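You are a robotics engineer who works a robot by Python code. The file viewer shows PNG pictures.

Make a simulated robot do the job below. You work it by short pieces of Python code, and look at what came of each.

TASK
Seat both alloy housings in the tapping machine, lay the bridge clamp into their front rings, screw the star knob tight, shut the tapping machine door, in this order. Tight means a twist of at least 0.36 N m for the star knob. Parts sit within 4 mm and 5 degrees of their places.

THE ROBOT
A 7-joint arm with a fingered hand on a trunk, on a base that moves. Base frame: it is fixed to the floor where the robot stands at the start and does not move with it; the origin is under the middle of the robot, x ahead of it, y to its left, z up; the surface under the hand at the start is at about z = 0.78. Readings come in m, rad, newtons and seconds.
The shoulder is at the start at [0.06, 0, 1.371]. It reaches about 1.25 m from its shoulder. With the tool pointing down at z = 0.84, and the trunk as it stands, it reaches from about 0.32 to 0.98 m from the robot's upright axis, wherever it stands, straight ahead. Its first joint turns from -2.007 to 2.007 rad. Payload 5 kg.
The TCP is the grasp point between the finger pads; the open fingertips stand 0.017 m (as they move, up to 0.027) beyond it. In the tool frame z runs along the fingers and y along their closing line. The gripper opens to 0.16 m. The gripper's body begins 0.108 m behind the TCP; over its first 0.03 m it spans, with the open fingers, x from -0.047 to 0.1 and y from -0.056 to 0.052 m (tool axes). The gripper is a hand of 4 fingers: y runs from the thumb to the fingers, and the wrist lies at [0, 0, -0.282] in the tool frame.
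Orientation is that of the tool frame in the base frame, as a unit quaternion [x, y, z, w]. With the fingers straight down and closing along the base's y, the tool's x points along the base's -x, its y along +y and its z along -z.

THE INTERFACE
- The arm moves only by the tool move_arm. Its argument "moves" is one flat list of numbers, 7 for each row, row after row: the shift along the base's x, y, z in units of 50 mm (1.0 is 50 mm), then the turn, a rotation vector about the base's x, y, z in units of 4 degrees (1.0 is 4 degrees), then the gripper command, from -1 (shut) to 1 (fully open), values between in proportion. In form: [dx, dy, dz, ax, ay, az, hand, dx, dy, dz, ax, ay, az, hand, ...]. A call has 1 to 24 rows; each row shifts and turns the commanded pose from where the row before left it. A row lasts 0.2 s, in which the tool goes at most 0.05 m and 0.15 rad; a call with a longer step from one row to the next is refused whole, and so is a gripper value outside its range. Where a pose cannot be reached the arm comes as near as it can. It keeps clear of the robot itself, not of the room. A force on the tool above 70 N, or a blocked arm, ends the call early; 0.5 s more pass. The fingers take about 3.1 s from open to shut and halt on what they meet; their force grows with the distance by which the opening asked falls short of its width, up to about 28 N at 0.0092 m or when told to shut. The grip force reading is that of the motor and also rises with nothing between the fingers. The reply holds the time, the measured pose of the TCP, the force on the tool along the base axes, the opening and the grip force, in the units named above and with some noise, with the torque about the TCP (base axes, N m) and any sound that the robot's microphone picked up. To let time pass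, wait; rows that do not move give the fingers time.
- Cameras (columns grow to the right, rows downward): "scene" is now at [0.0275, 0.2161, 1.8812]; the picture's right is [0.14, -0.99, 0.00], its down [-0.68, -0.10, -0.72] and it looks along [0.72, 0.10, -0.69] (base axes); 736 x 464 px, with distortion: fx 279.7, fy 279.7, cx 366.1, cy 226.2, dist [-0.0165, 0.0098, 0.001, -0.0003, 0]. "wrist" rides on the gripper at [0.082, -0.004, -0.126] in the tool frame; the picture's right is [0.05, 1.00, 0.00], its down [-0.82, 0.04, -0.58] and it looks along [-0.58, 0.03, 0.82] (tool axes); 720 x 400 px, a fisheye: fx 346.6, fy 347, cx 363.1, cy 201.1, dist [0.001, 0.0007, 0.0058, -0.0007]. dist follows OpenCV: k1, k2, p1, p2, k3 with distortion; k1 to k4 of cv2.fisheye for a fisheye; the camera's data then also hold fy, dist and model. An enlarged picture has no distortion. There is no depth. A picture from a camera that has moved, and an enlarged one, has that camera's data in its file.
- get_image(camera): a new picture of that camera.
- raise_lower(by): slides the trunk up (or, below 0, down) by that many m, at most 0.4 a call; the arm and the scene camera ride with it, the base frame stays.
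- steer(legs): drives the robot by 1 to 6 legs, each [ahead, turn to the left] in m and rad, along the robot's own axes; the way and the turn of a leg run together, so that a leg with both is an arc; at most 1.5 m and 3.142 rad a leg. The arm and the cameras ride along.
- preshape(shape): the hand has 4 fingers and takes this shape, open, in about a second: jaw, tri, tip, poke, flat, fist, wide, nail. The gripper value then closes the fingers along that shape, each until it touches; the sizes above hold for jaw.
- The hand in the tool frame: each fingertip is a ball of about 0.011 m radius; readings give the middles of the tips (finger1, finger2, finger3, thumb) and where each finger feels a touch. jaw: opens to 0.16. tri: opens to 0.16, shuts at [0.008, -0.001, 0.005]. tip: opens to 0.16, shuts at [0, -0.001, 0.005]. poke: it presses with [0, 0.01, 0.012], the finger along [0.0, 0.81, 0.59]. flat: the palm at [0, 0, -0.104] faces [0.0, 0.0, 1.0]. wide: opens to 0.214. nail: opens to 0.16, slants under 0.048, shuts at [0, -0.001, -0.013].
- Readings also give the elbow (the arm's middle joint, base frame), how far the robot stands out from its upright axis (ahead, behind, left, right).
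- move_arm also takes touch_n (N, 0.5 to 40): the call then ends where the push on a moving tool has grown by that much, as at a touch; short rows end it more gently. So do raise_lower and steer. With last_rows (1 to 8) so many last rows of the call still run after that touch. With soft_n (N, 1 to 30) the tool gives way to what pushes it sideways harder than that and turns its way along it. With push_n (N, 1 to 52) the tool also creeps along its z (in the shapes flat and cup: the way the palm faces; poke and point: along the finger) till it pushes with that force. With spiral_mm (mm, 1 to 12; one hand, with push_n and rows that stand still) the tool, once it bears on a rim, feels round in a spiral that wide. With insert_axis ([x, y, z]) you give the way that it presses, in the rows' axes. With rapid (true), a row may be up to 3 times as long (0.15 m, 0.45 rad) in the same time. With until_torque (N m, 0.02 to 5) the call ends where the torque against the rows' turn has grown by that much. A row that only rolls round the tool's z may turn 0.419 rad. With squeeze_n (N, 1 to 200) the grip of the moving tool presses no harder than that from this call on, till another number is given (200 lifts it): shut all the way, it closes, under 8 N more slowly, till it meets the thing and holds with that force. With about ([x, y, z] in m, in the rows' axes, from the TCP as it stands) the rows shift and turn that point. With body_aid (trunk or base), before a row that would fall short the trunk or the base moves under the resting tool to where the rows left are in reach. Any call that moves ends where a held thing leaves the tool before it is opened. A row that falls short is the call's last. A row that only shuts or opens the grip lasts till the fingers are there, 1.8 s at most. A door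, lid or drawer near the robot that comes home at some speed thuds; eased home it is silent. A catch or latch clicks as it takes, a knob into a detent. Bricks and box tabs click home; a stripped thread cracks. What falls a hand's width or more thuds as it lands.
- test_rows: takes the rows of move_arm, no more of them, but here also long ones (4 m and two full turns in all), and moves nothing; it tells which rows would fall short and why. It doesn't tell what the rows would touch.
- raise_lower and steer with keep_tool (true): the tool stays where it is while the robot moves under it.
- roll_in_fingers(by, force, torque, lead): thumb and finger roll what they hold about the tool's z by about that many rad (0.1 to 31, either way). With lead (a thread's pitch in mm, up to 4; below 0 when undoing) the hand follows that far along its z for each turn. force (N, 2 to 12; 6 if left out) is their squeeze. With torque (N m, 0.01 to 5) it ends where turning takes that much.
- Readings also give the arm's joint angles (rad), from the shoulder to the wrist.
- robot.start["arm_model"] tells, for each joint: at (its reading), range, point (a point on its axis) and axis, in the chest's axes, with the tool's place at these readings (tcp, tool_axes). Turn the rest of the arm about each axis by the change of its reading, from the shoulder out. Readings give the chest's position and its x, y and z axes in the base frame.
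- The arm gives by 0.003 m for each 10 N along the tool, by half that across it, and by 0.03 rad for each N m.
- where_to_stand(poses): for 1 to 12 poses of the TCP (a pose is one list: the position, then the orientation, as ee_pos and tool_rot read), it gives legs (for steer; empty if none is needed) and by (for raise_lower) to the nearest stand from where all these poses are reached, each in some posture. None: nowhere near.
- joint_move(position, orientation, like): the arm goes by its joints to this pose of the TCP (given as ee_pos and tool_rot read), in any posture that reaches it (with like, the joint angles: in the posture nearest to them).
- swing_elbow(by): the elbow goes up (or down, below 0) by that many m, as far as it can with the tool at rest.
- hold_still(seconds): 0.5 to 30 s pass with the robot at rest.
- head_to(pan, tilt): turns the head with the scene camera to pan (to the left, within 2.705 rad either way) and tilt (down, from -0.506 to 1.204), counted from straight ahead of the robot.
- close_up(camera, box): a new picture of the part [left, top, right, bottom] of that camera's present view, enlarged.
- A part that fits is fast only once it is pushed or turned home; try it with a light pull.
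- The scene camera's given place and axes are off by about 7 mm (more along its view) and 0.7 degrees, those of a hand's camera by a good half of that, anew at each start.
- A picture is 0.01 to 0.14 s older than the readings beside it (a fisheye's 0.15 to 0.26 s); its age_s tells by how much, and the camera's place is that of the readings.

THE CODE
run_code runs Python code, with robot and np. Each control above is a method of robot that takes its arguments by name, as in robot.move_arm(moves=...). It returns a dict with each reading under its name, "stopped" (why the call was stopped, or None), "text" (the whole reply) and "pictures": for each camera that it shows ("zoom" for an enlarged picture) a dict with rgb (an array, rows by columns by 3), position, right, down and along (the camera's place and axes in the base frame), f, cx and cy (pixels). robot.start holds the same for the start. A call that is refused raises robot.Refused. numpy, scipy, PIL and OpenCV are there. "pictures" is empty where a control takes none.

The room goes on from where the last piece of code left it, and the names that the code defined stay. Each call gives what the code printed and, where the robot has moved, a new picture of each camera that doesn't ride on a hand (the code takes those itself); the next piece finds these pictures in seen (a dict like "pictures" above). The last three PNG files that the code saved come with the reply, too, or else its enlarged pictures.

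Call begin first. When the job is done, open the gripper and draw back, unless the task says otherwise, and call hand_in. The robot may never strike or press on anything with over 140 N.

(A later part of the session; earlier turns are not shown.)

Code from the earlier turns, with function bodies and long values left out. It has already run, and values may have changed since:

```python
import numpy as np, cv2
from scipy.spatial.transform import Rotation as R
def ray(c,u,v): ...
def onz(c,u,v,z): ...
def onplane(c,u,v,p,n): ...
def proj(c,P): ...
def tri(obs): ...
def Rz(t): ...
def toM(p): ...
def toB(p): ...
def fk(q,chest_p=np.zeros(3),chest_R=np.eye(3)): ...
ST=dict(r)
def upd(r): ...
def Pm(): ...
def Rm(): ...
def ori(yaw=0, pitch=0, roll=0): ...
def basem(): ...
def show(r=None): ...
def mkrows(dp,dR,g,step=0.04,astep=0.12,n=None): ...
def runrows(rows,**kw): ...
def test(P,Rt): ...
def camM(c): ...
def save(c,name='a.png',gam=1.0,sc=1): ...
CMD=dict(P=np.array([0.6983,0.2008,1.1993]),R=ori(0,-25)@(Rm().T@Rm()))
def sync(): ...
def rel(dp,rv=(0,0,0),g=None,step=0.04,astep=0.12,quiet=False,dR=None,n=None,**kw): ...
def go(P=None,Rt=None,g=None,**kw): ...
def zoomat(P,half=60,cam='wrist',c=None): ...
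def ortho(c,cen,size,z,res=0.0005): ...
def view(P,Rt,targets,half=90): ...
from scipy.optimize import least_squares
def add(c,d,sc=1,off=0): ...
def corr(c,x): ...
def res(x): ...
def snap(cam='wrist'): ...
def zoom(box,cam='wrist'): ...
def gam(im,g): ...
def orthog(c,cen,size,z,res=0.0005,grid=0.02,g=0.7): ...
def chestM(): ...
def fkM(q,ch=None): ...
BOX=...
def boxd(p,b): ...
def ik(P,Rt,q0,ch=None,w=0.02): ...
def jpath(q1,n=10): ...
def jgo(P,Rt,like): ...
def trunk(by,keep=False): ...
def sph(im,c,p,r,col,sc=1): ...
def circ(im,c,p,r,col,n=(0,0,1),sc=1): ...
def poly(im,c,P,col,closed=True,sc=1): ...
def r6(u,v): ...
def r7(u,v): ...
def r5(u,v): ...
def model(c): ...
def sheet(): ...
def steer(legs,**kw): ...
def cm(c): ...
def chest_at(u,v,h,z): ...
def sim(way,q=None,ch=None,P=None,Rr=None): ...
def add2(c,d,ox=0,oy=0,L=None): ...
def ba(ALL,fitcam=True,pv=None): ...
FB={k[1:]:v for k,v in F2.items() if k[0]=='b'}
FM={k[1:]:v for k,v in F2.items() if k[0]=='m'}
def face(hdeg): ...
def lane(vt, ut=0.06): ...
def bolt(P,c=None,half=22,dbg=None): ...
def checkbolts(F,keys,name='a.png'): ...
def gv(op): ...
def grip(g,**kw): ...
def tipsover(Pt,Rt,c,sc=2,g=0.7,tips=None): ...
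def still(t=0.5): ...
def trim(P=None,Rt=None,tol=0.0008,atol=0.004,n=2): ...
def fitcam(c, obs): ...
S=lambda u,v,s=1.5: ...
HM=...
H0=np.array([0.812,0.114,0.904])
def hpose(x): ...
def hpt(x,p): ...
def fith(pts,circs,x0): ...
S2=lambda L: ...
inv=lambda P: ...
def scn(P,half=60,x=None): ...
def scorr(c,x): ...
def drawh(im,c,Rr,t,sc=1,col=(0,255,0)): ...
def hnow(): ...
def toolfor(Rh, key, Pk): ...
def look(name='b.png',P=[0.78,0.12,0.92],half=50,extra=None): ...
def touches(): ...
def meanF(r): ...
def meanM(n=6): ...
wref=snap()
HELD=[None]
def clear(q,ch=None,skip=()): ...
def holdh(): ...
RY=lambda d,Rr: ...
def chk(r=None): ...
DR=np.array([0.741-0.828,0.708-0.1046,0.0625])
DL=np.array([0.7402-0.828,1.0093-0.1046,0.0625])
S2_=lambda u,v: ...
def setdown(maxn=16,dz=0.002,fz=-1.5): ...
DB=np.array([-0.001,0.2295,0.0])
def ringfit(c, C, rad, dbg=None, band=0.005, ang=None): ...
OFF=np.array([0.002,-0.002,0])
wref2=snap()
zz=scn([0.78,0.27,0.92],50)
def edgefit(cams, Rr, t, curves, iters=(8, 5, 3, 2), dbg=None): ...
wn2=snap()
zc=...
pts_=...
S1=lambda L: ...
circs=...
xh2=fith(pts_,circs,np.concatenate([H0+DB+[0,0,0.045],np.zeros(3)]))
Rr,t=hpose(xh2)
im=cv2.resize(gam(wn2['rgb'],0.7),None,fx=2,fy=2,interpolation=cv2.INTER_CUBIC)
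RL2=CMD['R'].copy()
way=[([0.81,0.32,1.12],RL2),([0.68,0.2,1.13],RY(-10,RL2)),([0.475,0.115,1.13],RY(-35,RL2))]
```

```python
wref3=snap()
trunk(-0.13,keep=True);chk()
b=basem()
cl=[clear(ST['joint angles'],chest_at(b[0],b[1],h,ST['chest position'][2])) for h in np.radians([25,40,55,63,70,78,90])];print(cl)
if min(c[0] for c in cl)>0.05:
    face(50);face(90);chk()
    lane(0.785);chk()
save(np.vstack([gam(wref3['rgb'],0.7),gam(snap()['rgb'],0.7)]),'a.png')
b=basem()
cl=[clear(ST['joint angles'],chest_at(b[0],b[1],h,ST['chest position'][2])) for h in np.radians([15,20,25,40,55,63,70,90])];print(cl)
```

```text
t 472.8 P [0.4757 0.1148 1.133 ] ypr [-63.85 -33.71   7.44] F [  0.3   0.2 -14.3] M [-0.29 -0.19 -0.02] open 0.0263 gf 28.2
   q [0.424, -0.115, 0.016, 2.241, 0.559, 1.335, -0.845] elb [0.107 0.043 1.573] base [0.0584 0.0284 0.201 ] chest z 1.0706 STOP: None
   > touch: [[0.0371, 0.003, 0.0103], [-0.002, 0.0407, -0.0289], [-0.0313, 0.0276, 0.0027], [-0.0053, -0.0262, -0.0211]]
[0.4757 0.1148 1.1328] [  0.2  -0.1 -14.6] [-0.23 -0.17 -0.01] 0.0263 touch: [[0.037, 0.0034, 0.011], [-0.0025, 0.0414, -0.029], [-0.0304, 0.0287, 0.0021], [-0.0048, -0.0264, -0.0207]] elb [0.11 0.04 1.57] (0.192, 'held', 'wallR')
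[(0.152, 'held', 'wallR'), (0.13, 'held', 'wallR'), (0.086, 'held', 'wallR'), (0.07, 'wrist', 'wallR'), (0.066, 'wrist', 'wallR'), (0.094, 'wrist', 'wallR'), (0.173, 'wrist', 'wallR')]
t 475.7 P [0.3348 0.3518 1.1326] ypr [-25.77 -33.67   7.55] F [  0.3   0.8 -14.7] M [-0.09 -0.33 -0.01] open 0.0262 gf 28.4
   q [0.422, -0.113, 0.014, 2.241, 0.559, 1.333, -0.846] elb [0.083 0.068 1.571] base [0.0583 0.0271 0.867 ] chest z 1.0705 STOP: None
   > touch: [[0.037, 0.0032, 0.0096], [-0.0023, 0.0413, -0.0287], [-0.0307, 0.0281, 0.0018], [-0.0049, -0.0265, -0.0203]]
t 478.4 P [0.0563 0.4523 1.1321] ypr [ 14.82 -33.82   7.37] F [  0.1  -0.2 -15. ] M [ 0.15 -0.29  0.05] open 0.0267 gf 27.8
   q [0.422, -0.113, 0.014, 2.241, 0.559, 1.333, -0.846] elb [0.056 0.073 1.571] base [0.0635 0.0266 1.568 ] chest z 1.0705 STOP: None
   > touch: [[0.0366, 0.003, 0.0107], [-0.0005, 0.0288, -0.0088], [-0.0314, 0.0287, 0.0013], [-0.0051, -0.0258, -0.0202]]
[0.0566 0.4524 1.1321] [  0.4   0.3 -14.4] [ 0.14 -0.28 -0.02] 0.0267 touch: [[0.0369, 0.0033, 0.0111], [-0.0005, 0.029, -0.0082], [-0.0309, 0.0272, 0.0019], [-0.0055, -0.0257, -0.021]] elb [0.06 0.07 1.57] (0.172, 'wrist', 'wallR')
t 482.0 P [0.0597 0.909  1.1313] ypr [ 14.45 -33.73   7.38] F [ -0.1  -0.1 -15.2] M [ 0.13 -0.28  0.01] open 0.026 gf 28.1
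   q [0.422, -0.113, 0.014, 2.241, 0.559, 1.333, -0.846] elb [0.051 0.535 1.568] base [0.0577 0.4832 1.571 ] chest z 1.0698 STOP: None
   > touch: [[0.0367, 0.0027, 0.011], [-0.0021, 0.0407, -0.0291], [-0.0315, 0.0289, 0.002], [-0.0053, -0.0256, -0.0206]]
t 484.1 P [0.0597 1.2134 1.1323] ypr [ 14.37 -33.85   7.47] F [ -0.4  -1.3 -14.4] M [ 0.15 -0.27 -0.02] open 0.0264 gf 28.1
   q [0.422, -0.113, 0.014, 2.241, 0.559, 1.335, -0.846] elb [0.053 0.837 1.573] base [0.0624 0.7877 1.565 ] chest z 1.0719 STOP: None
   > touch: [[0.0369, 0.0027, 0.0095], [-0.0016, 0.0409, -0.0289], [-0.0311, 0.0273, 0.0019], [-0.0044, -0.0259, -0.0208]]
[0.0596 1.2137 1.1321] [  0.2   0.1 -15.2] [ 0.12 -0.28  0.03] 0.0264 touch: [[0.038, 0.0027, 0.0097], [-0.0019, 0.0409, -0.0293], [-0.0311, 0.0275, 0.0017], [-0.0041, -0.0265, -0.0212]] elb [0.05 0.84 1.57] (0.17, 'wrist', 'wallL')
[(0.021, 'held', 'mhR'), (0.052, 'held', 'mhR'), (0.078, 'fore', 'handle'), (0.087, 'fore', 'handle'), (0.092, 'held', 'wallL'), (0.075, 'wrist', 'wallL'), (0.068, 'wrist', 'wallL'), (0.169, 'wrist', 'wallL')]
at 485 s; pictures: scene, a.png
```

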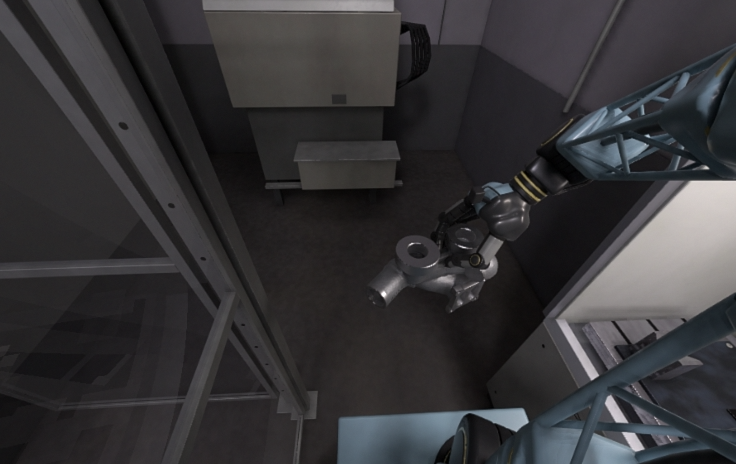

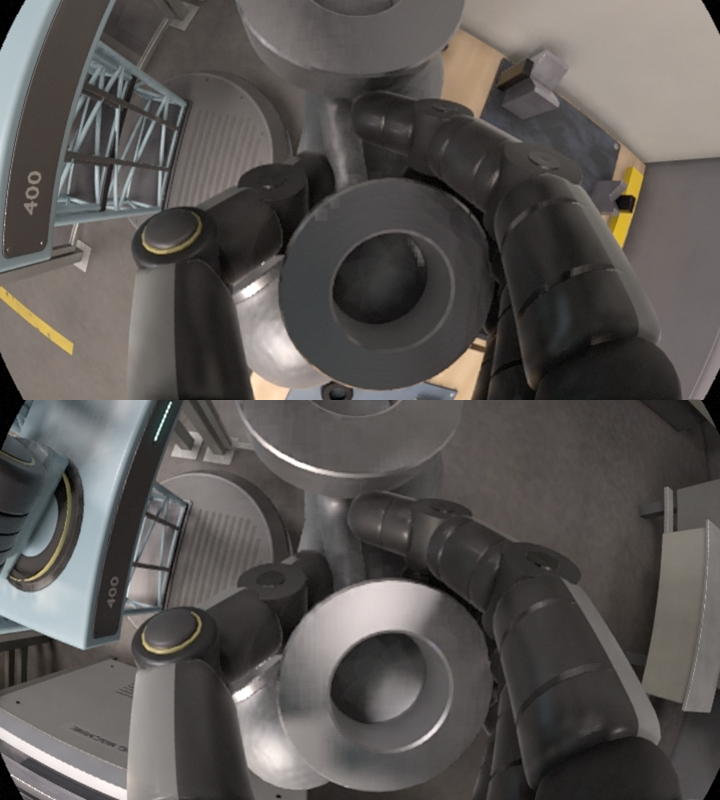

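```python
face(55);face(28);chk()
steer([[0,-0.33]],keep_tool=True)
trunk(-0.08,keep=True);chk()
upd(robot.head_to(pan=-0.15,tilt=0.65))
PT,RT=toolfor(np.eye(3),'rb',HM['rb']+DL);print(PT)
way=[([0.50,1.03,1.13],RY(-8,RT)),([0.57,1.05,1.125],RT),([0.66,1.045,1.11],RT),(PT+[-0.006,0,0.075],RT)]
sim(way);
```

```text
t 486.8 P [0.2982 1.1402 1.1329] ypr [-20.02 -33.71   7.34] F [  0.4   0.2 -13.3] M [-0.04 -0.31 -0.01] open 0.0264 gf 28.0
   q [0.422, -0.113, 0.014, 2.241, 0.56, 1.335, -0.846] elb [0.083 0.831 1.572] base [0.0613 0.7892 0.97  ] chest z 1.0719 STOP: None
   > touch: [[0.0369, 0.0038, 0.0098], [-0.0012, 0.0294, -0.0051], [-0.0306, 0.0265, 0.0019], [-0.004, -0.0267, -0.0217]]
t 488.8 P [0.4333 0.9907 1.1325] ypr [-47.34 -33.8    7.3 ] F [ -0.9   0.9 -14.9] M [-0.19 -0.26  0.01] open 0.0264 gf 27.7
   q [0.422, -0.115, 0.014, 2.241, 0.559, 1.335, -0.846] elb [0.1   0.816 1.573] base [0.0578 0.7905 0.488 ] chest z 1.0718 STOP: None
   > touch: [[0.0372, 0.0028, 0.01], [-0.0021, 0.0284, -0.0063], [-0.0305, 0.0287, 0.0017], [-0.0041, -0.0261, -0.0215]]
[0.4331 0.991  1.1325] [  0.1   0.2 -14.7] [-0.17 -0.26  0.  ] 0.0264 touch: [[0.0374, 0.0033, 0.0105], [-0.0023, 0.0281, -0.0063], [-0.0313, 0.028, 0.0023], [-0.0042, -0.0259, -0.0204]] elb [0.1  0.82 1.57] (0.08, 'fore', 'handle')
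t 493.0 P [0.4324 0.9893 1.1316] ypr [-47.78 -33.88   7.27] F [ -0.4   0.3 -15. ] M [-0.18 -0.29  0.  ] open 0.0264 gf 27.9
   q [0.234, -0.127, 0.188, 2.251, 0.592, 1.326, -0.829] elb [0.094 0.806 1.569] base [0.0593 0.7875 0.159 ] chest z 1.0719 STOP: None
   > touch: [[0.0368, 0.0022, 0.0099], [-0.0016, 0.0283, -0.0052], [-0.0309, 0.0272, 0.0016], [-0.0039, -0.0264, -0.0209]]
t 494.9 P [0.4322 0.9889 1.1319] ypr [-47.86 -33.69   7.37] F [  0.1  -0.3 -14.7] M [-0.2  -0.26 -0.01] open 0.0264 gf 27.7
   q [0.244, -0.195, 0.185, 2.124, 0.581, 1.497, -0.738] elb [0.067 0.811 1.489] base [0.0593 0.7875 0.159 ] chest z 0.9884 STOP: None
   > touch: [[0.037, 0.0016, 0.0105], [-0.0028, 0.0285, -0.0056], [-0.0312, 0.0271, 0.0022], [-0.0036, -0.0262, -0.0211]]
[0.4322 0.989  1.1315] [ -0.1   0.  -14.7] [-0.2  -0.28  0.02] 0.0264 touch: [[0.0373, 0.0022, 0.0105], [-0.0021, 0.0282, -0.0053], [-0.0313, 0.0267, 0.002], [-0.0043, -0.0261, -0.0218]] elb [0.07 0.81 1.49] (0.116, 'held', 'mhR')
[0.7318 1.0078 1.    ]
[0.5  1.03 1.13] q [ 0.19 -0.    0.24  1.94  0.54  1.49 -0.76] elb [0.16 0.81 1.49] clr 0.081 ('held', 'stud') min|q6| 1.49 err 0.0
[0.57  1.05  1.125] q [ 0.15  0.18  0.27  1.74  0.47  1.54 -0.8 ] elb [0.25 0.81 1.47] clr 0.042 ('held', 'vL') min|q6| 1.54 err 0.0
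[0.66  1.045 1.11 ] q [ 0.14  0.36  0.25  1.52  0.42  1.58 -0.79] elb [0.33 0.81 1.44] clr 0.034 ('held', 'vL') min|q6| 1.56 err 0.0
[0.7258 1.0078 1.075 ] q [ 0.18  0.5   0.23  1.39  0.38  1.6  -0.84] elb [0.39 0.8  1.41] clr 0.037 ('hand', 'tap') min|q6| 1.59 err 0.0
at 497 s; pictures: scene
```

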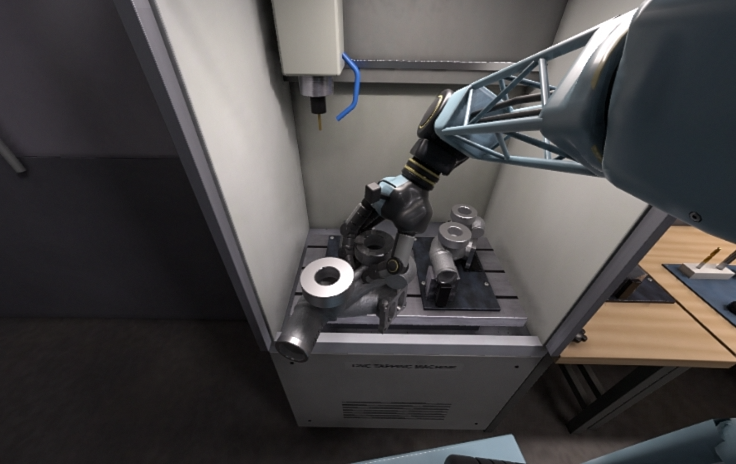

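```python
for P,Rt in way:
    r=go(P,Rt,step=0.012,astep=0.03,quiet=True,touch_n=5);chk()
    if r.get('stopped'): break
zz=scn([0.68,0.93,0.97],75);save(zz,'b.png',0.7,2)
wn3=snap();im=cv2.resize(gam(wn3['rgb'],0.7),None,fx=2,fy=2,interpolation=cv2.INTER_CUBIC);drawh(im,wn3,*hnow(),2);save(im,'a.png')
checkbolts(FM,['Lfr','Lbl','Rfl','Rfr'],'c.png')
```

```text
[0.5    1.0288 1.129 ] [  0.1  -0.3 -14.9] [-0.12 -0.28 -0.01] 0.0264 touch: [[0.0372, 0.002, 0.0111], [-0.0017, 0.0277, -0.0065], [-0.0306, 0.0259, 0.0025], [-0.004, -0.0266, -0.0209]] elb [0.16 0.81 1.49] (0.079, 'held', 'stud')
[0.5708 1.049  1.1253] [  0.1  -0.  -14.9] [-0.09 -0.28  0.04] 0.0264 touch: [[0.0372, 0.0028, 0.0111], [-0.0024, 0.0283, -0.0056], [-0.0316, 0.0271, 0.0029], [-0.0039, -0.0265, -0.0208]] elb [0.25 0.81 1.47] (0.042, 'held', 'vL')
[0.6616 1.0439 1.1088] [  0.3  -0.1 -14.6] [-0.09 -0.26  0.  ] 0.0264 touch: [[0.0374, 0.0019, 0.0106], [-0.001, 0.0284, -0.0055], [-0.0305, 0.027, 0.0021], [-0.0035, -0.0264, -0.0208]] elb [0.33 0.81 1.44] (0.035, 'held', 'vL')
[0.7271 1.0077 1.0746] [ -0.3   0.1 -14.5] [-0.12 -0.27 -0.03] 0.0264 touch: [[0.0366, 0.0025, 0.0107], [-0.0029, 0.0277, -0.0069], [-0.0311, 0.0276, 0.0021], [-0.0042, -0.0258, -0.0211]] elb [0.39 0.8  1.41] (0.035, 'held', 'stud')
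Lfr [ 1.9 -0.3] 0.82
Lbl [-11.9  11.3] 0.32
Rfl [-4.5  1.3] 0.46
Rfr [-9.9 -4.3] 0.53
at 515 s; pictures: scene, b.png, a.png, c.png
```

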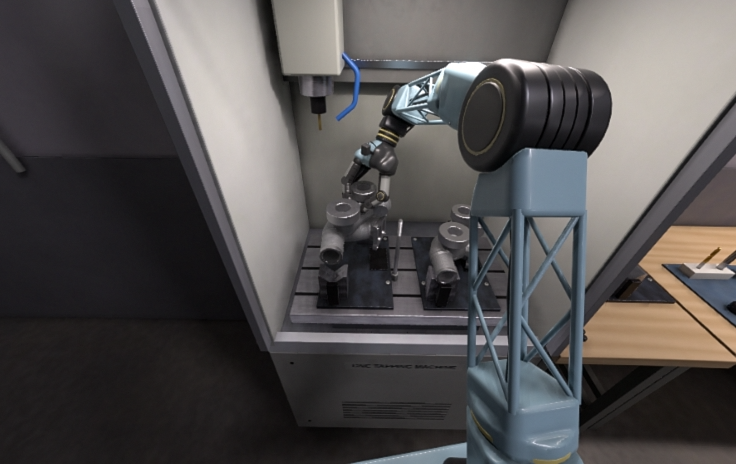

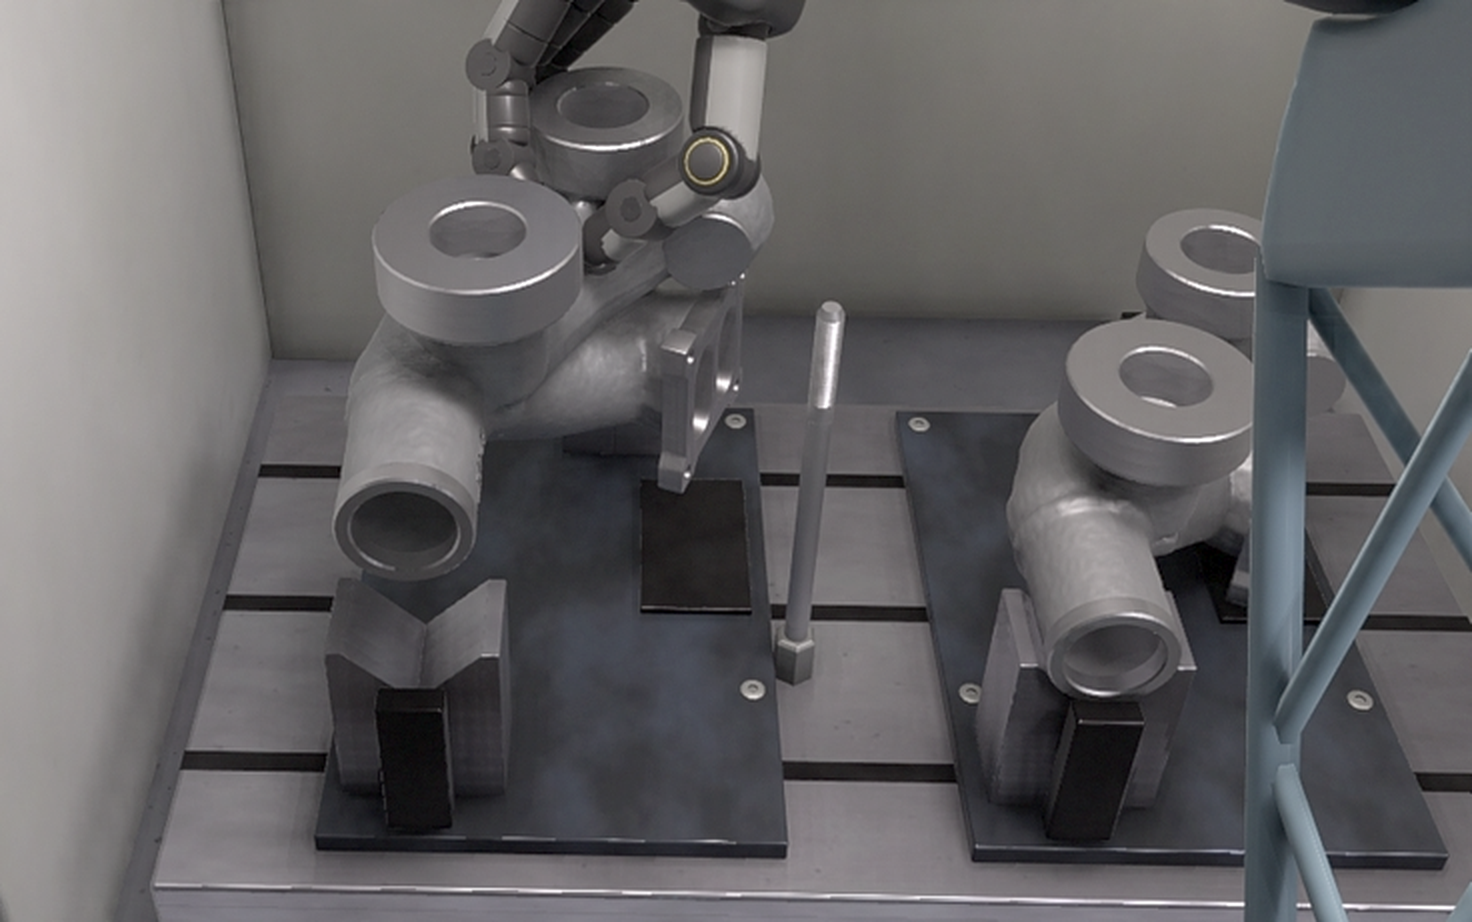

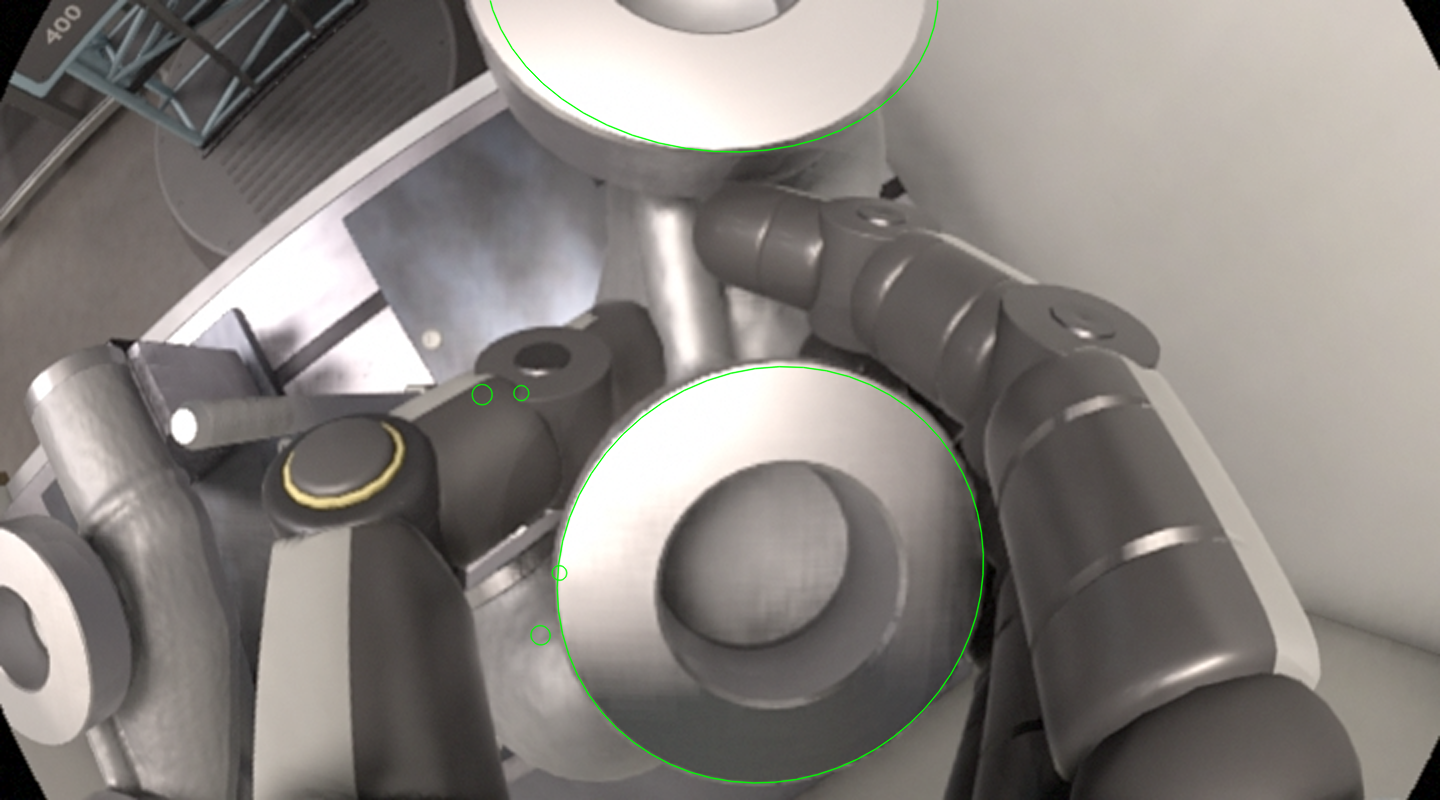

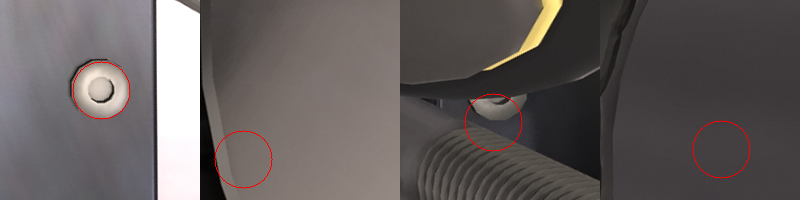

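```python
zc,xs=fitcam(zz,[(FM[k],S2_(*p)) for k,p in dict(Lbr=(735,421),Rbl=(918,424),Lfr=(752,689),Rfl=(970,692),Rfr=(1359,700),stud=(831,311)).items()]+[(HM['rf']+DR,S2_(1167,376)),(HM['pe']+DR,S2_(1113,655))])
pts_=[(zc,'rf',S2_(477,229)),(zc,'rb',S2_(603,105)),(zc,'pe',S2_(403,530)),(zc,'h_tf',S2_(690,360)),(zc,'h_bf',S2_(687,474)),(zc,'h_br',S2_(736,386))]
circs=[(wn3,'rb',0.0365,S2([(780,361),(984,560),(760,781),(558,590),(625,425),(925,720)])),(wn3,'rf',0.0415,S2([(720,152),(560,105),(870,100),(490,25),(925,20)]))]
xh3=fith(pts_,circs,np.concatenate([H0+DL+[0,0,0.075],np.zeros(3)]));print(xh3[:3]-(H0+DL),np.degrees(xh3[3:]))
Pav=np.mean([toM(still(0.5)['ee_pos']) for i in range(4)],0);print(Pav,CMD['P'])
Rr,t=hpose(xh3);HT=(CMD['R'].T@Rr,CMD['R'].T@(t-CMD['P']))   # relative to the commanded pose
PT,RT=toolfor(np.eye(3),'rb',HM['rb']+DL);print(PT,np.degrees(R.from_matrix(RT@CMD['R'].T).as_rotvec()))
SKIP={'vR','vL','table'}
r=go(PT+[-0.004,0,0.03],RT,step=0.008,quiet=True,touch_n=3);chk()
if not r.get('stopped'):
    r=go(PT+[-0.004,0,0.015],RT,step=0.003,quiet=True,touch_n=3);chk()
if not r.get('stopped'):
    for i in range(8):
        rel([0.0013,0,0],quiet=True);r=still(0.6);F=meanF(r);print(CMD['P'],Pm(),F.round(1),toM(ST['moment']).round(2))
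        if F[0]<-0.9: break
look(P=[0.70,1.0,0.96],half=50,extra=(np.eye(3),H0+DL))
```

```text
camfit [ 0.007  -0.0014  0.0042 -0.0124  0.0106  0.0043] [-0.   0.3 -0.4  0.2  0.7 -0.1  0.7  0.   0.1 -0.5  0.7 -1.4 -1.  -0.2 -0.7  1.5]
res [ 1.2  0.6  1.5  0.7  0.3 -0.   1.1  0.2 -0.3  0.7 -0.2 -0.3  0.1 -1.5 -1.2  0.1  0.7  0.4  1.4  1.2 -0.1  0.6 -0.4]
[-0.0048 -0.0003  0.0763] [-0.2187 -0.5369  0.8364]
[0.7271 1.0077 1.0747] [0.7258 1.0078 1.075 ]
[0.7308 1.0079 0.9987] [ 0.2187  0.5369 -0.8364]
[0.7275 1.0064 1.0281] [ -0.2  -0.  -14.7] [-0.11 -0.26  0.  ] 0.0264 touch: [[0.037, 0.0017, 0.0097], [-0.0018, 0.0414, -0.0292], [-0.0311, 0.0269, 0.0018], [-0.0034, -0.0257, -0.0211]] elb [0.41 0.8  1.4 ] (0.037, 'held', 'stud')
[0.7262 1.0062 1.0141] [  0.1  -0.1 -14.6] [-0.1  -0.32  0.02] 0.0264 touch: [[0.0367, 0.0012, 0.0095], [-0.0024, 0.0413, -0.0293], [-0.0309, 0.027, 0.0021], [-0.0043, -0.0259, -0.0208]] elb [0.41 0.8  1.4 ] (0.036, 'held', 'stud')
[0.7281 1.0079 1.0137] [0.7289 1.0069 1.0131] [  0.   -0.1 -14.8] [-0.1  -0.27  0.02]
[0.7294 1.0079 1.0137] [0.7299 1.0067 1.0135] [ -0.1  -0.1 -15. ] [-0.07 -0.31  0.  ]
[0.7307 1.0079 1.0137] [0.7322 1.0062 1.0131] [ -0.1   0.4 -14.7] [-0.12 -0.31 -0.01]
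[0.732  1.0079 1.0137] [0.7322 1.007  1.0136] [  0.1   0.1 -14.9] [-0.1  -0.3  -0.01]
[0.7333 1.0079 1.0137] [0.7339 1.0065 1.0127] [ -0.4   0.3 -14.6] [-0.13 -0.29 -0.01]
[0.7346 1.0079 1.0137] [0.7333 1.0069 1.0132] [ -0.7   0.3 -15. ] [-0.11 -0.22 -0.01]
[0.7359 1.0079 1.0137] [0.7359 1.0068 1.0139] [ -2.3   0.1 -14.9] [-0.1  -0.08 -0.06]
at 529 s; pictures: scene, b.png
```

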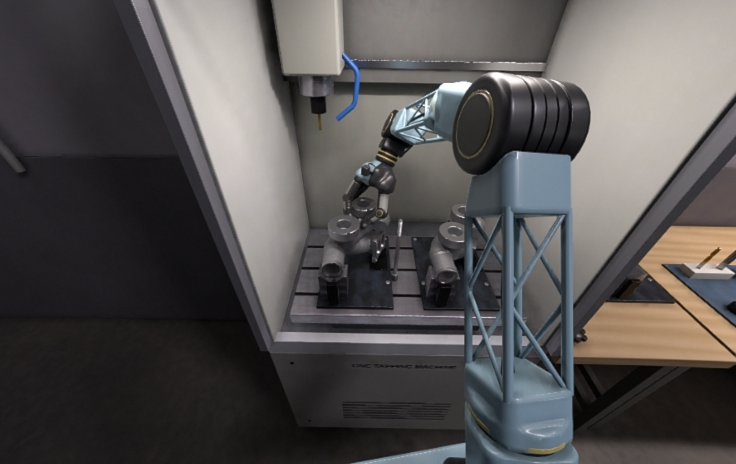

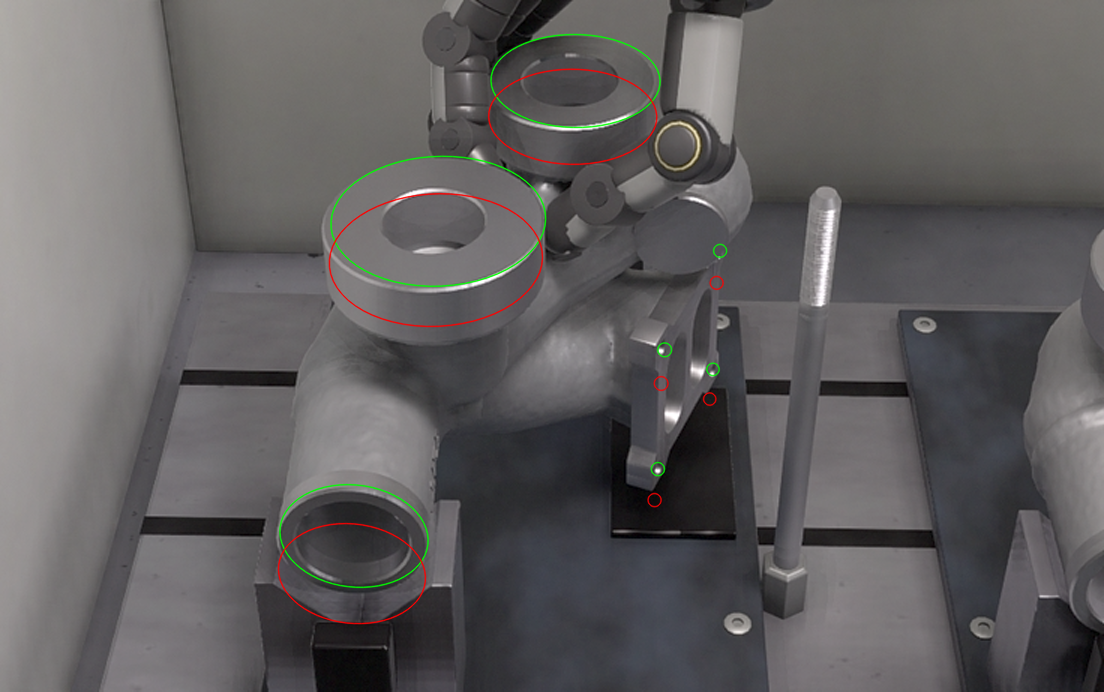

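```python
rel([-0.0028,0,0],quiet=True)
setdown()
look(P=[0.70,1.0,0.96],half=50,extra=(np.eye(3),H0+DL))
```

```text
[0.7332 1.006  1.0109] [  0.4   0.1 -14.8] [-0.08 -0.24  0.  ] 0.0264
[0.7337 1.0062 1.0091] [  0.2  -0.2 -14.9] [-0.09 -0.27 -0.02] 0.0264
[0.7342 1.0072 1.006 ] [  0.1  -0.  -14.6] [-0.11 -0.29 -0.02] 0.0264
[0.7337 1.0071 1.0057] [  0.1   0.  -15. ] [-0.1  -0.33  0.01] 0.0264
[0.7324 1.0066 1.0035] [  0.3  -0.  -15. ] [-0.05 -0.28 -0.01] 0.0264
[0.7333 1.0067 1.0035] [  0.1   0.2 -14.6] [-0.09 -0.3  -0.01] 0.0264
[0.7326 1.006  0.9993] [ -0.3   0.5 -14. ] [-0.07 -0.19 -0.1 ] 0.0264
[0.7339 1.0069 0.9986] [  0.3   1.2 -13. ] [ 0.03 -0.11 -0.15] 0.0264
[0.7331 1.0064 0.9969] [-0.6  1.9 -8.3] [ 0.09 -0.12 -0.18] 0.0264
[0.7329 1.0066 0.9966] [-1.5  2.4 -4.1] [ 0.21 -0.13 -0.24] 0.0265
[0.733  1.0067 0.9964] [-1.6  0.4  2.4] [ 0.19 -0.15 -0.26] 0.0267
at 542 s; pictures: scene, b.png
```

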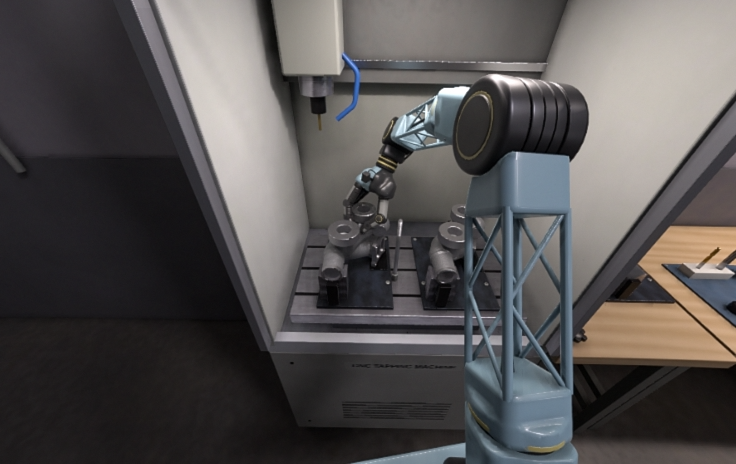

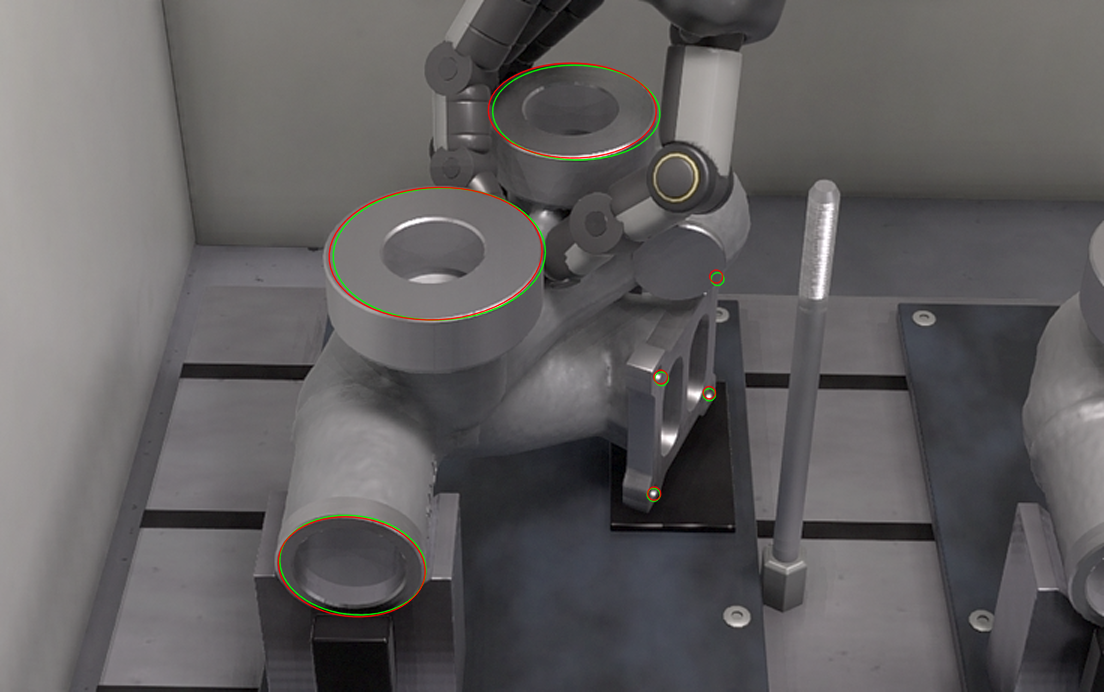

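```python
r=grip(gv(0.098));r=still(0.8);show(r);sync();HELD[0]=None;SKIP=set()
BOX['mhL']=([0.55,0.9,0.8],[0.85,1.11,1.042]);BOX['mhR']=([0.55,0.6,0.8],[0.85,0.81,1.042])
r=rel([0,0,0.092],step=0.01,touch_n=4)
way=[([0.70,1.02,1.135],ori(-25,-18)),([0.62,1.01,1.14],ori(0,-12))]
sim(way)
if not r.get('stopped'):
    for P,Rt in way: r=go(P,Rt,step=0.02,astep=0.06);print(clear(ST['joint angles']))
still();z=zoomat([0.70,1.0,0.97],140);im=gam(z['rgb'],0.8).copy();drawh(im,z,np.eye(3),H0+DL);save(im,'a.png')
dbg=[];z=zoomat(HM['rf']+DL,90);print(ringfit(z,HM['rf']+DL,0.0425,dbg))
checkbolts(FM,['Lfr','Lbl'],None)
HT=(Rm().T,Rm().T@(H0+DL-Pm()))
look(P=[0.70,0.95,0.96],half=70,extra=(np.eye(3),H0+DR))
```

```text
t 546.6 P [0.7336 1.0064 0.9973] ypr [-32.24 -34.23   8.55] F [ 0.4  0.5 -0.2] M [-0.02  0.01  0.01] open 0.0995 gf 0.0
   q [0.187, 0.56, 0.225, 1.475, 0.389, 1.477, -0.888] elb [0.42  0.798 1.389] base [0.0593 0.7875 0.159 ] chest z 0.9884 STOP: None
   > mean force: [0.18, -0.03, 0.05]
t 551.3 P [0.7332 1.0088 1.0843] ypr [-32.08 -33.88   7.93] F [ 0.6  0.1 -1.1] M [-0.02  0.06  0.05] open 0.0988 gf 0.1
   q [0.183, 0.513, 0.236, 1.356, 0.387, 1.628, -0.815] elb [0.4   0.799 1.404] base [0.0593 0.7875 0.159 ] chest z 0.9884 STOP: None
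   > joints allow a turn about the tool's z of: [4.014, -2.269]
[0.7   1.02  1.135] q [ 0.06  0.39  0.24  1.36  0.13  1.63 -0.8 ] elb [0.34 0.83 1.44] clr 0.004 ('wrist', 'spindle') min|q6| 1.63 err 0.0
[0.62 1.01 1.14] q [ 0.05  0.2   0.31  1.59  0.02  1.55 -1.16] elb [0.26 0.83 1.47] clr 0.025 ('wrist', 'spindle') min|q6| 1.55 err 0.0
t 553.2 P [0.6996 1.0234 1.1295] ypr [-24.84 -17.6   -0.7 ] F [ 0.5 -0.6 -0.7] M [ 0.    0.02 -0.01] open 0.0988 gf 0.0
   q [0.042, 0.387, 0.237, 1.368, 0.115, 1.621, -0.799] elb [0.345 0.835 1.435] base [0.0593 0.7875 0.159 ] chest z 0.9884 STOP: None
   > joints allow a turn about the tool's z of: [4.014, -2.269]
(-0.002, 'wrist', 'spindle')
t 555.2 P [0.6215 1.0117 1.1351] ypr [  0.39 -11.71  -0.9 ] F [-0.2  1.  -0.1] M [-0.04  0.03 -0.01] open 0.0988 gf 0.0
   q [0.045, 0.208, 0.309, 1.597, 0.007, 1.539, -1.155] elb [0.26  0.828 1.47 ] base [0.0593 0.7875 0.159 ] chest z 0.9884 STOP: None
   > joints allow a turn about the tool's z of: [4.189, -1.92]
(0.051, 'fore', 'door')
[ 0.0016 -0.0002]
Lfr [1.7 0.1] 0.76
Lbl [2.1 0.3] 0.88
at 556 s; pictures: scene, a.png, b.png
```

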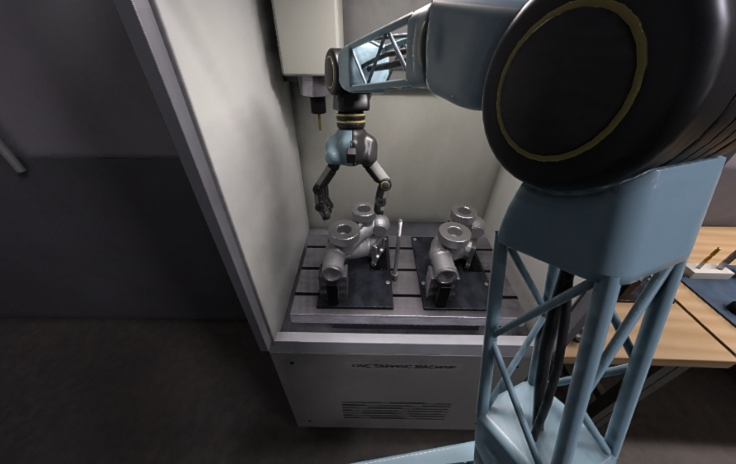

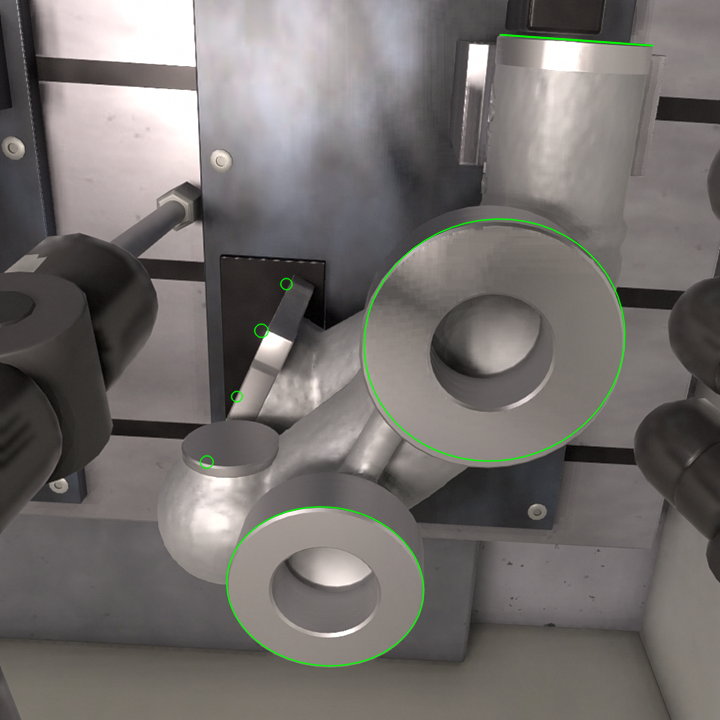

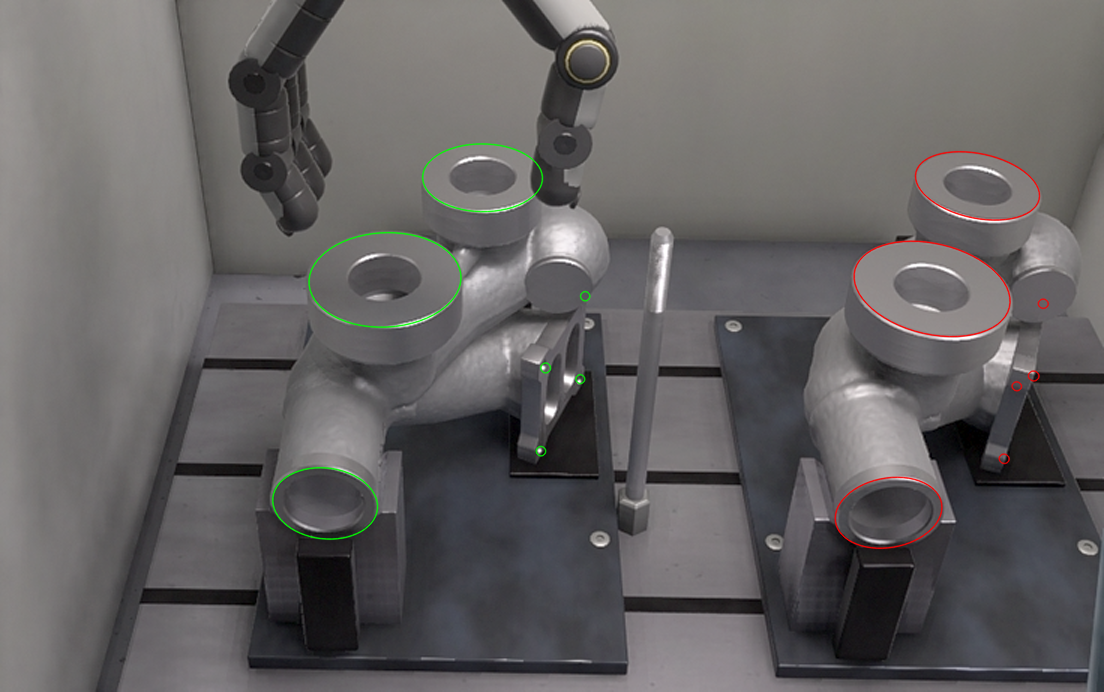

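```python
def sim(way,q=None,ch=None,P=None,Rr=None,ret=False):
    q=np.array(ST['joint angles']) if q is None else q
    P=CMD['P'] if P is None else P;Rr=CMD['R'] if Rr is None else Rr;W=9
    for P1,R1 in way:
        P1=np.array(P1,float);rv=R.from_matrix(R1@Rr.T).as_rotvec();n=max(1,int(max(np.linalg.norm(P1-P)/0.04,np.linalg.norm(rv)/0.15)))
        worst=(9,);m6=9;me=0
        for t in np.linspace(0,1,n+1)[1:]:
            q,e=ik(P+t*(P1-P),R.from_rotvec(rv*t).as_matrix()@Rr,q,ch);worst=min(worst,clear(q,ch));m6=min(m6,abs(q[5]));me=max(me,e)
        print(P1,'q',q.round(2),'elb',fkM(q,ch)[2][3].round(2),'clr',float(worst[0]),worst[1:],'min|q6|',round(m6,2),'err',round(me,4));P=P1;Rr=R1
        W=min(W,worst[0] if (me<0.01 and m6>0.25) else -1)
    return W if ret else q
def safe(way,need=0.025,**kw):
    W=sim(way,ret=True)
    if W<need: raise RuntimeError('clearance %.3f'%W)
    for P,Rt in way:
        r=go(P,Rt,quiet=True,**kw)
        if r.get('stopped'): raise RuntimeError('stopped')
    show(r);return r
def safeface(h,need=0.04):
    b=basem();cl=min(clear(ST['joint angles'],chest_at(b[0],b[1],x,ST['chest position'][2])) for x in np.linspace(b[2],np.radians(h),16));print(cl)
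    if cl[0]<need: raise RuntimeError('turn clearance')
    return face(h)
safe([([0.51,0.96,1.12],ori(5,-5)),([0.485,0.87,1.05],ori(9,0))],step=0.03)
trunk(0.08,keep=True)
safe([([0.465,0.853,1.05],ori(9,0))])
safeface(90)
trunk(0.10)
lane(0.08)
safeface(8)
upd(robot.head_to(pan=-0.1,tilt=0.65));sync()
```

```text
[0.51 0.96 1.12] q [ 0.08 -0.1   0.27  1.96  0.05  1.37 -1.32] elb [0.11 0.81 1.49] clr 0.055 ('fore', 'door') min|q6| 1.37 err 0.0
[0.485 0.87  1.05 ] q [ 0.14 -0.21  0.15  2.22  0.03  1.14 -1.58] elb [0.05 0.8  1.49] clr 0.075 ('hand', 'mhL') min|q6| 1.14 err 0.0
t 558.3 P [0.4861 0.8735 1.0426] ypr [ 9.11  0.38 -0.55] F [0.4 0.8 0.3] M [-0.01  0.01  0.01] open 0.0988 gf 0.0
   q [0.133, -0.211, 0.159, 2.231, 0.026, 1.114, -1.56] elb [0.056 0.803 1.488] base [0.0593 0.7875 0.159 ] chest z 0.9884 STOP: None
   > joints allow a turn about the tool's z of: [2.269, -1.571]
t 560.1 P [0.4868 0.8744 1.0425] ypr [ 9.11  0.39 -0.66] F [ 0.1 -0.7 -0.4] M [-0.01 -0.01  0.  ] open 0.0988 gf 0.1
   q [0.129, -0.126, 0.169, 2.347, 0.012, 0.913, -1.539] elb [0.1   0.806 1.569] base [0.0593 0.7875 0.159 ] chest z 1.0693 STOP: None
[0.465 0.853 1.05 ] q [ 0.15 -0.18  0.13  2.38  0.03  0.94 -1.61] elb [0.07 0.8  1.57] clr 0.089 ('hand', 'mhR') min|q6| 0.94 err 0.0
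t 560.8 P [0.4669 0.8583 1.0434] ypr [ 9.11  0.5  -0.65] F [-0.4  1.1  0.4] M [0.   0.   0.02] open 0.0988 gf 0.0
   q [0.14, -0.176, 0.141, 2.391, 0.019, 0.916, -1.583] elb [0.074 0.804 1.568] base [0.0593 0.7875 0.159 ] chest z 1.0692 STOP: None
   > joints allow a turn about the tool's z of: [2.618, -1.396]
(0.083, 'hand', 'mhL')
t 564.7 P [0.05   1.2008 1.0431] ypr [91.33  0.41 -0.6 ] F [-0.3  0.5  0.3] M [-0.02 -0.01  0.  ] open 0.0988 gf 0.1
   q [0.138, -0.175, 0.141, 2.389, 0.017, 0.916, -1.588] elb [0.048 0.805 1.569] base [0.0606 0.7861 1.586 ] chest z 1.0692 STOP: None
t 566.5 P [0.0503 1.201  1.1437] ypr [91.08  0.41 -0.6 ] F [ 0.5  0.1 -0.8] M [ 0.03 -0.03  0.02] open 0.0988 gf 0.0
   q [0.138, -0.173, 0.141, 2.391, 0.017, 0.915, -1.588] elb [0.046 0.807 1.668] base [0.0606 0.7861 1.586 ] chest z 1.1698 STOP: None
t 569.3 P [0.059  0.7498 1.1426] ypr [90.51  0.32 -0.53] F [0.5 0.5 0.3] M [-0.03 -0.02  0.01] open 0.0988 gf 0.0
   q [0.138, -0.173, 0.14, 2.389, 0.017, 0.916, -1.59] elb [0.052 0.354 1.669] base [0.0649 0.3338 1.577 ] chest z 1.1698 STOP: None
t 570.0 P [0.0699 0.7503 1.1425] ypr [89.2   0.35 -0.68] F [-0.7 -0.4  0. ] M [ 0.01 -0.02  0.04] open 0.0988 gf 0.0
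   q [0.138, -0.173, 0.14, 2.389, 0.017, 0.916, -1.59] elb [0.052 0.351 1.667] base [0.0625 0.3387 1.551 ] chest z 1.1698 STOP: None
t 572.1 P [0.0625 0.4911 1.1445] ypr [89.52  0.42 -0.59] F [-0.6  0.5 -1.3] M [ 0.03 -0.03 -0.01] open 0.0988 gf 0.1
   q [0.138, -0.173, 0.14, 2.389, 0.017, 0.916, -1.59] elb [0.048 0.096 1.665] base [0.0557 0.0769 1.552 ] chest z 1.1691 STOP: None
(0.077, 'wrist', 'wallR')
t 576.0 P [0.4656 0.1485 1.1438] ypr [ 9.91  0.5  -0.66] F [0.6 0.1 0.2] M [-0.02 -0.03 -0.03] open 0.0988 gf 0.0
   q [0.138, -0.173, 0.138, 2.389, 0.017, 0.916, -1.592] elb [0.074 0.095 1.67 ] base [0.0591 0.0739 0.164 ] chest z 1.1693 STOP: None
at 577 s; pictures: scene
```

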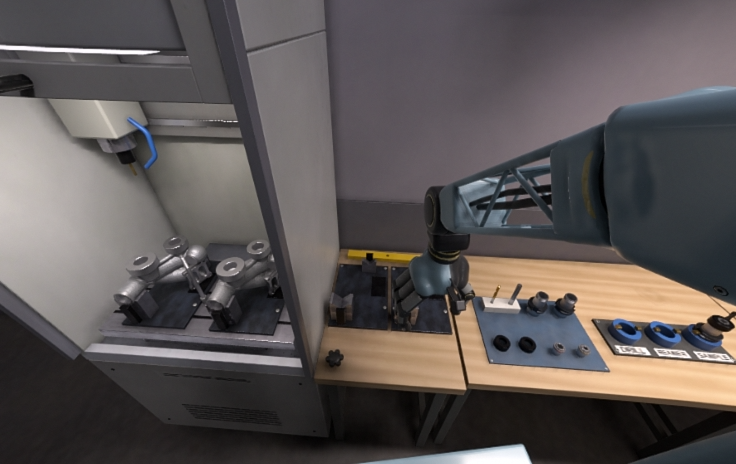

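```python
BOX.update({'bvR':([0.635,0.125,0.78],[0.705,0.205,0.89]),'bvL':([0.635,0.355,0.78],[0.705,0.435,0.89]),'brR':([0.895,0.045,0.78],[0.945,0.115,0.875]),'brL':([0.895,0.275,0.78],[0.945,0.345,0.875])})
safe([([0.70,0.22,1.05],ori(0,0))],g=1.0)
trunk(-0.10,keep=True);sync()
safe([([0.88,0.23,1.0],ori(0,-5))]);still()
c1=snap();c1z=[zoomat([0.996,0.12,0.80],70),zoomat([0.996,0.23,0.80],50),zoomat([0.996,0.35,0.80],70)]
checkbolts(FB,['Lbr','Rbl','Lbl','Rbr'],None)
safe([([0.86,0.235,0.90],ori(0,22))],step=0.02);still()
c2=snap();c2z=[zoomat([0.98,0.12,0.79],60),zoomat([0.98,0.23,0.79],60),zoomat([0.98,0.35,0.79],60)]
save(np.vstack([gam(c1['rgb'],0.8),gam(c2['rgb'],0.8)]),'a.png',sc=1.5)
save(np.hstack([z['rgb'] for z in c1z]),'b.png',0.8,0.7)
save(np.hstack([z['rgb'] for z in c2z]),'c.png',0.8,0.7)
```

```text
[0.7  0.22 1.05] q [ 0.05  0.4   0.13  1.93 -0.07  0.82 -1.29] elb [0.35 0.12 1.61] clr 0.17 ('wrist', 'wallR') min|q6| 0.81 err 0.0
t 578.9 P [0.7004 0.2183 1.0488] ypr [-0.23 -0.26  0.19] F [-1.4 -1.4  0.3] M [ 0.11 -0.02  0.01] open 0.1598 gf 0.1
   q [0.068, 0.4, 0.15, 1.929, -0.077, 0.824, -1.281] elb [0.351 0.116 1.613] base [0.0591 0.0739 0.164 ] chest z 1.1693 STOP: None
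   > joints allow a turn about the tool's z of: [5.236, -2.618]
t 581.0 P [0.6991 0.2192 1.0498] ypr [-0.12 -0.1  -0.13] F [ 0.3 -1.6  0.3] M [0.   0.05 0.02] open 0.1598 gf 0.1
   q [0.08, 0.291, 0.164, 1.841, -0.056, 1.014, -1.3] elb [0.297 0.11  1.54 ] base [0.0591 0.0739 0.164 ] chest z 1.0726 STOP: None
[0.88 0.23 1.  ] q [ 0.07  0.72  0.14  1.26 -0.08  1.26 -1.34] elb [0.48 0.13 1.42] clr 0.086 ('wrist', 'back') min|q6| 1.06 err 0.0
t 583.0 P [0.8798 0.2271 0.9991] ypr [-0.14 -5.09 -0.07] F [-0.3  0.3  0. ] M [ 0.01  0.01 -0.02] open 0.1598 gf 0.0
   q [0.079, 0.716, 0.15, 1.267, -0.086, 1.253, -1.335] elb [0.477 0.127 1.42 ] base [0.0591 0.0739 0.164 ] chest z 1.0725 STOP: None
   > joints allow a turn about the tool's z of: [4.712, -1.92]
Lbr [-1.5 -1.5] 0.86
Rbl [-1.5 -1.1] 0.85
Lbl [-1.5 -0.7] 0.89
Rbr [-2.5  0.3] 0.51
[0.86  0.235 0.9  ] q [-0.06  0.57  0.    1.81 -0.23  0.39 -1.15] elb [0.42 0.16 1.47] clr 0.08 ('cam', 'bvR') min|q6| 0.39 err 0.0
t 585.2 P [0.8599 0.2333 0.8986] ypr [-0.02 22.25  0.19] F [-0.1 -0.3  0.8] M [-0.   -0.03 -0.04] open 0.1598 gf 0.0
   q [-0.044, 0.572, 0.019, 1.822, -0.251, 0.379, -1.131] elb [0.417 0.152 1.469] base [0.0591 0.0739 0.164 ] chest z 1.0726 STOP: None
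   > joints allow a turn about the tool's z of: [2.443, -2.443]
at 586 s; pictures: scene, a.png, b.png, c.png
```

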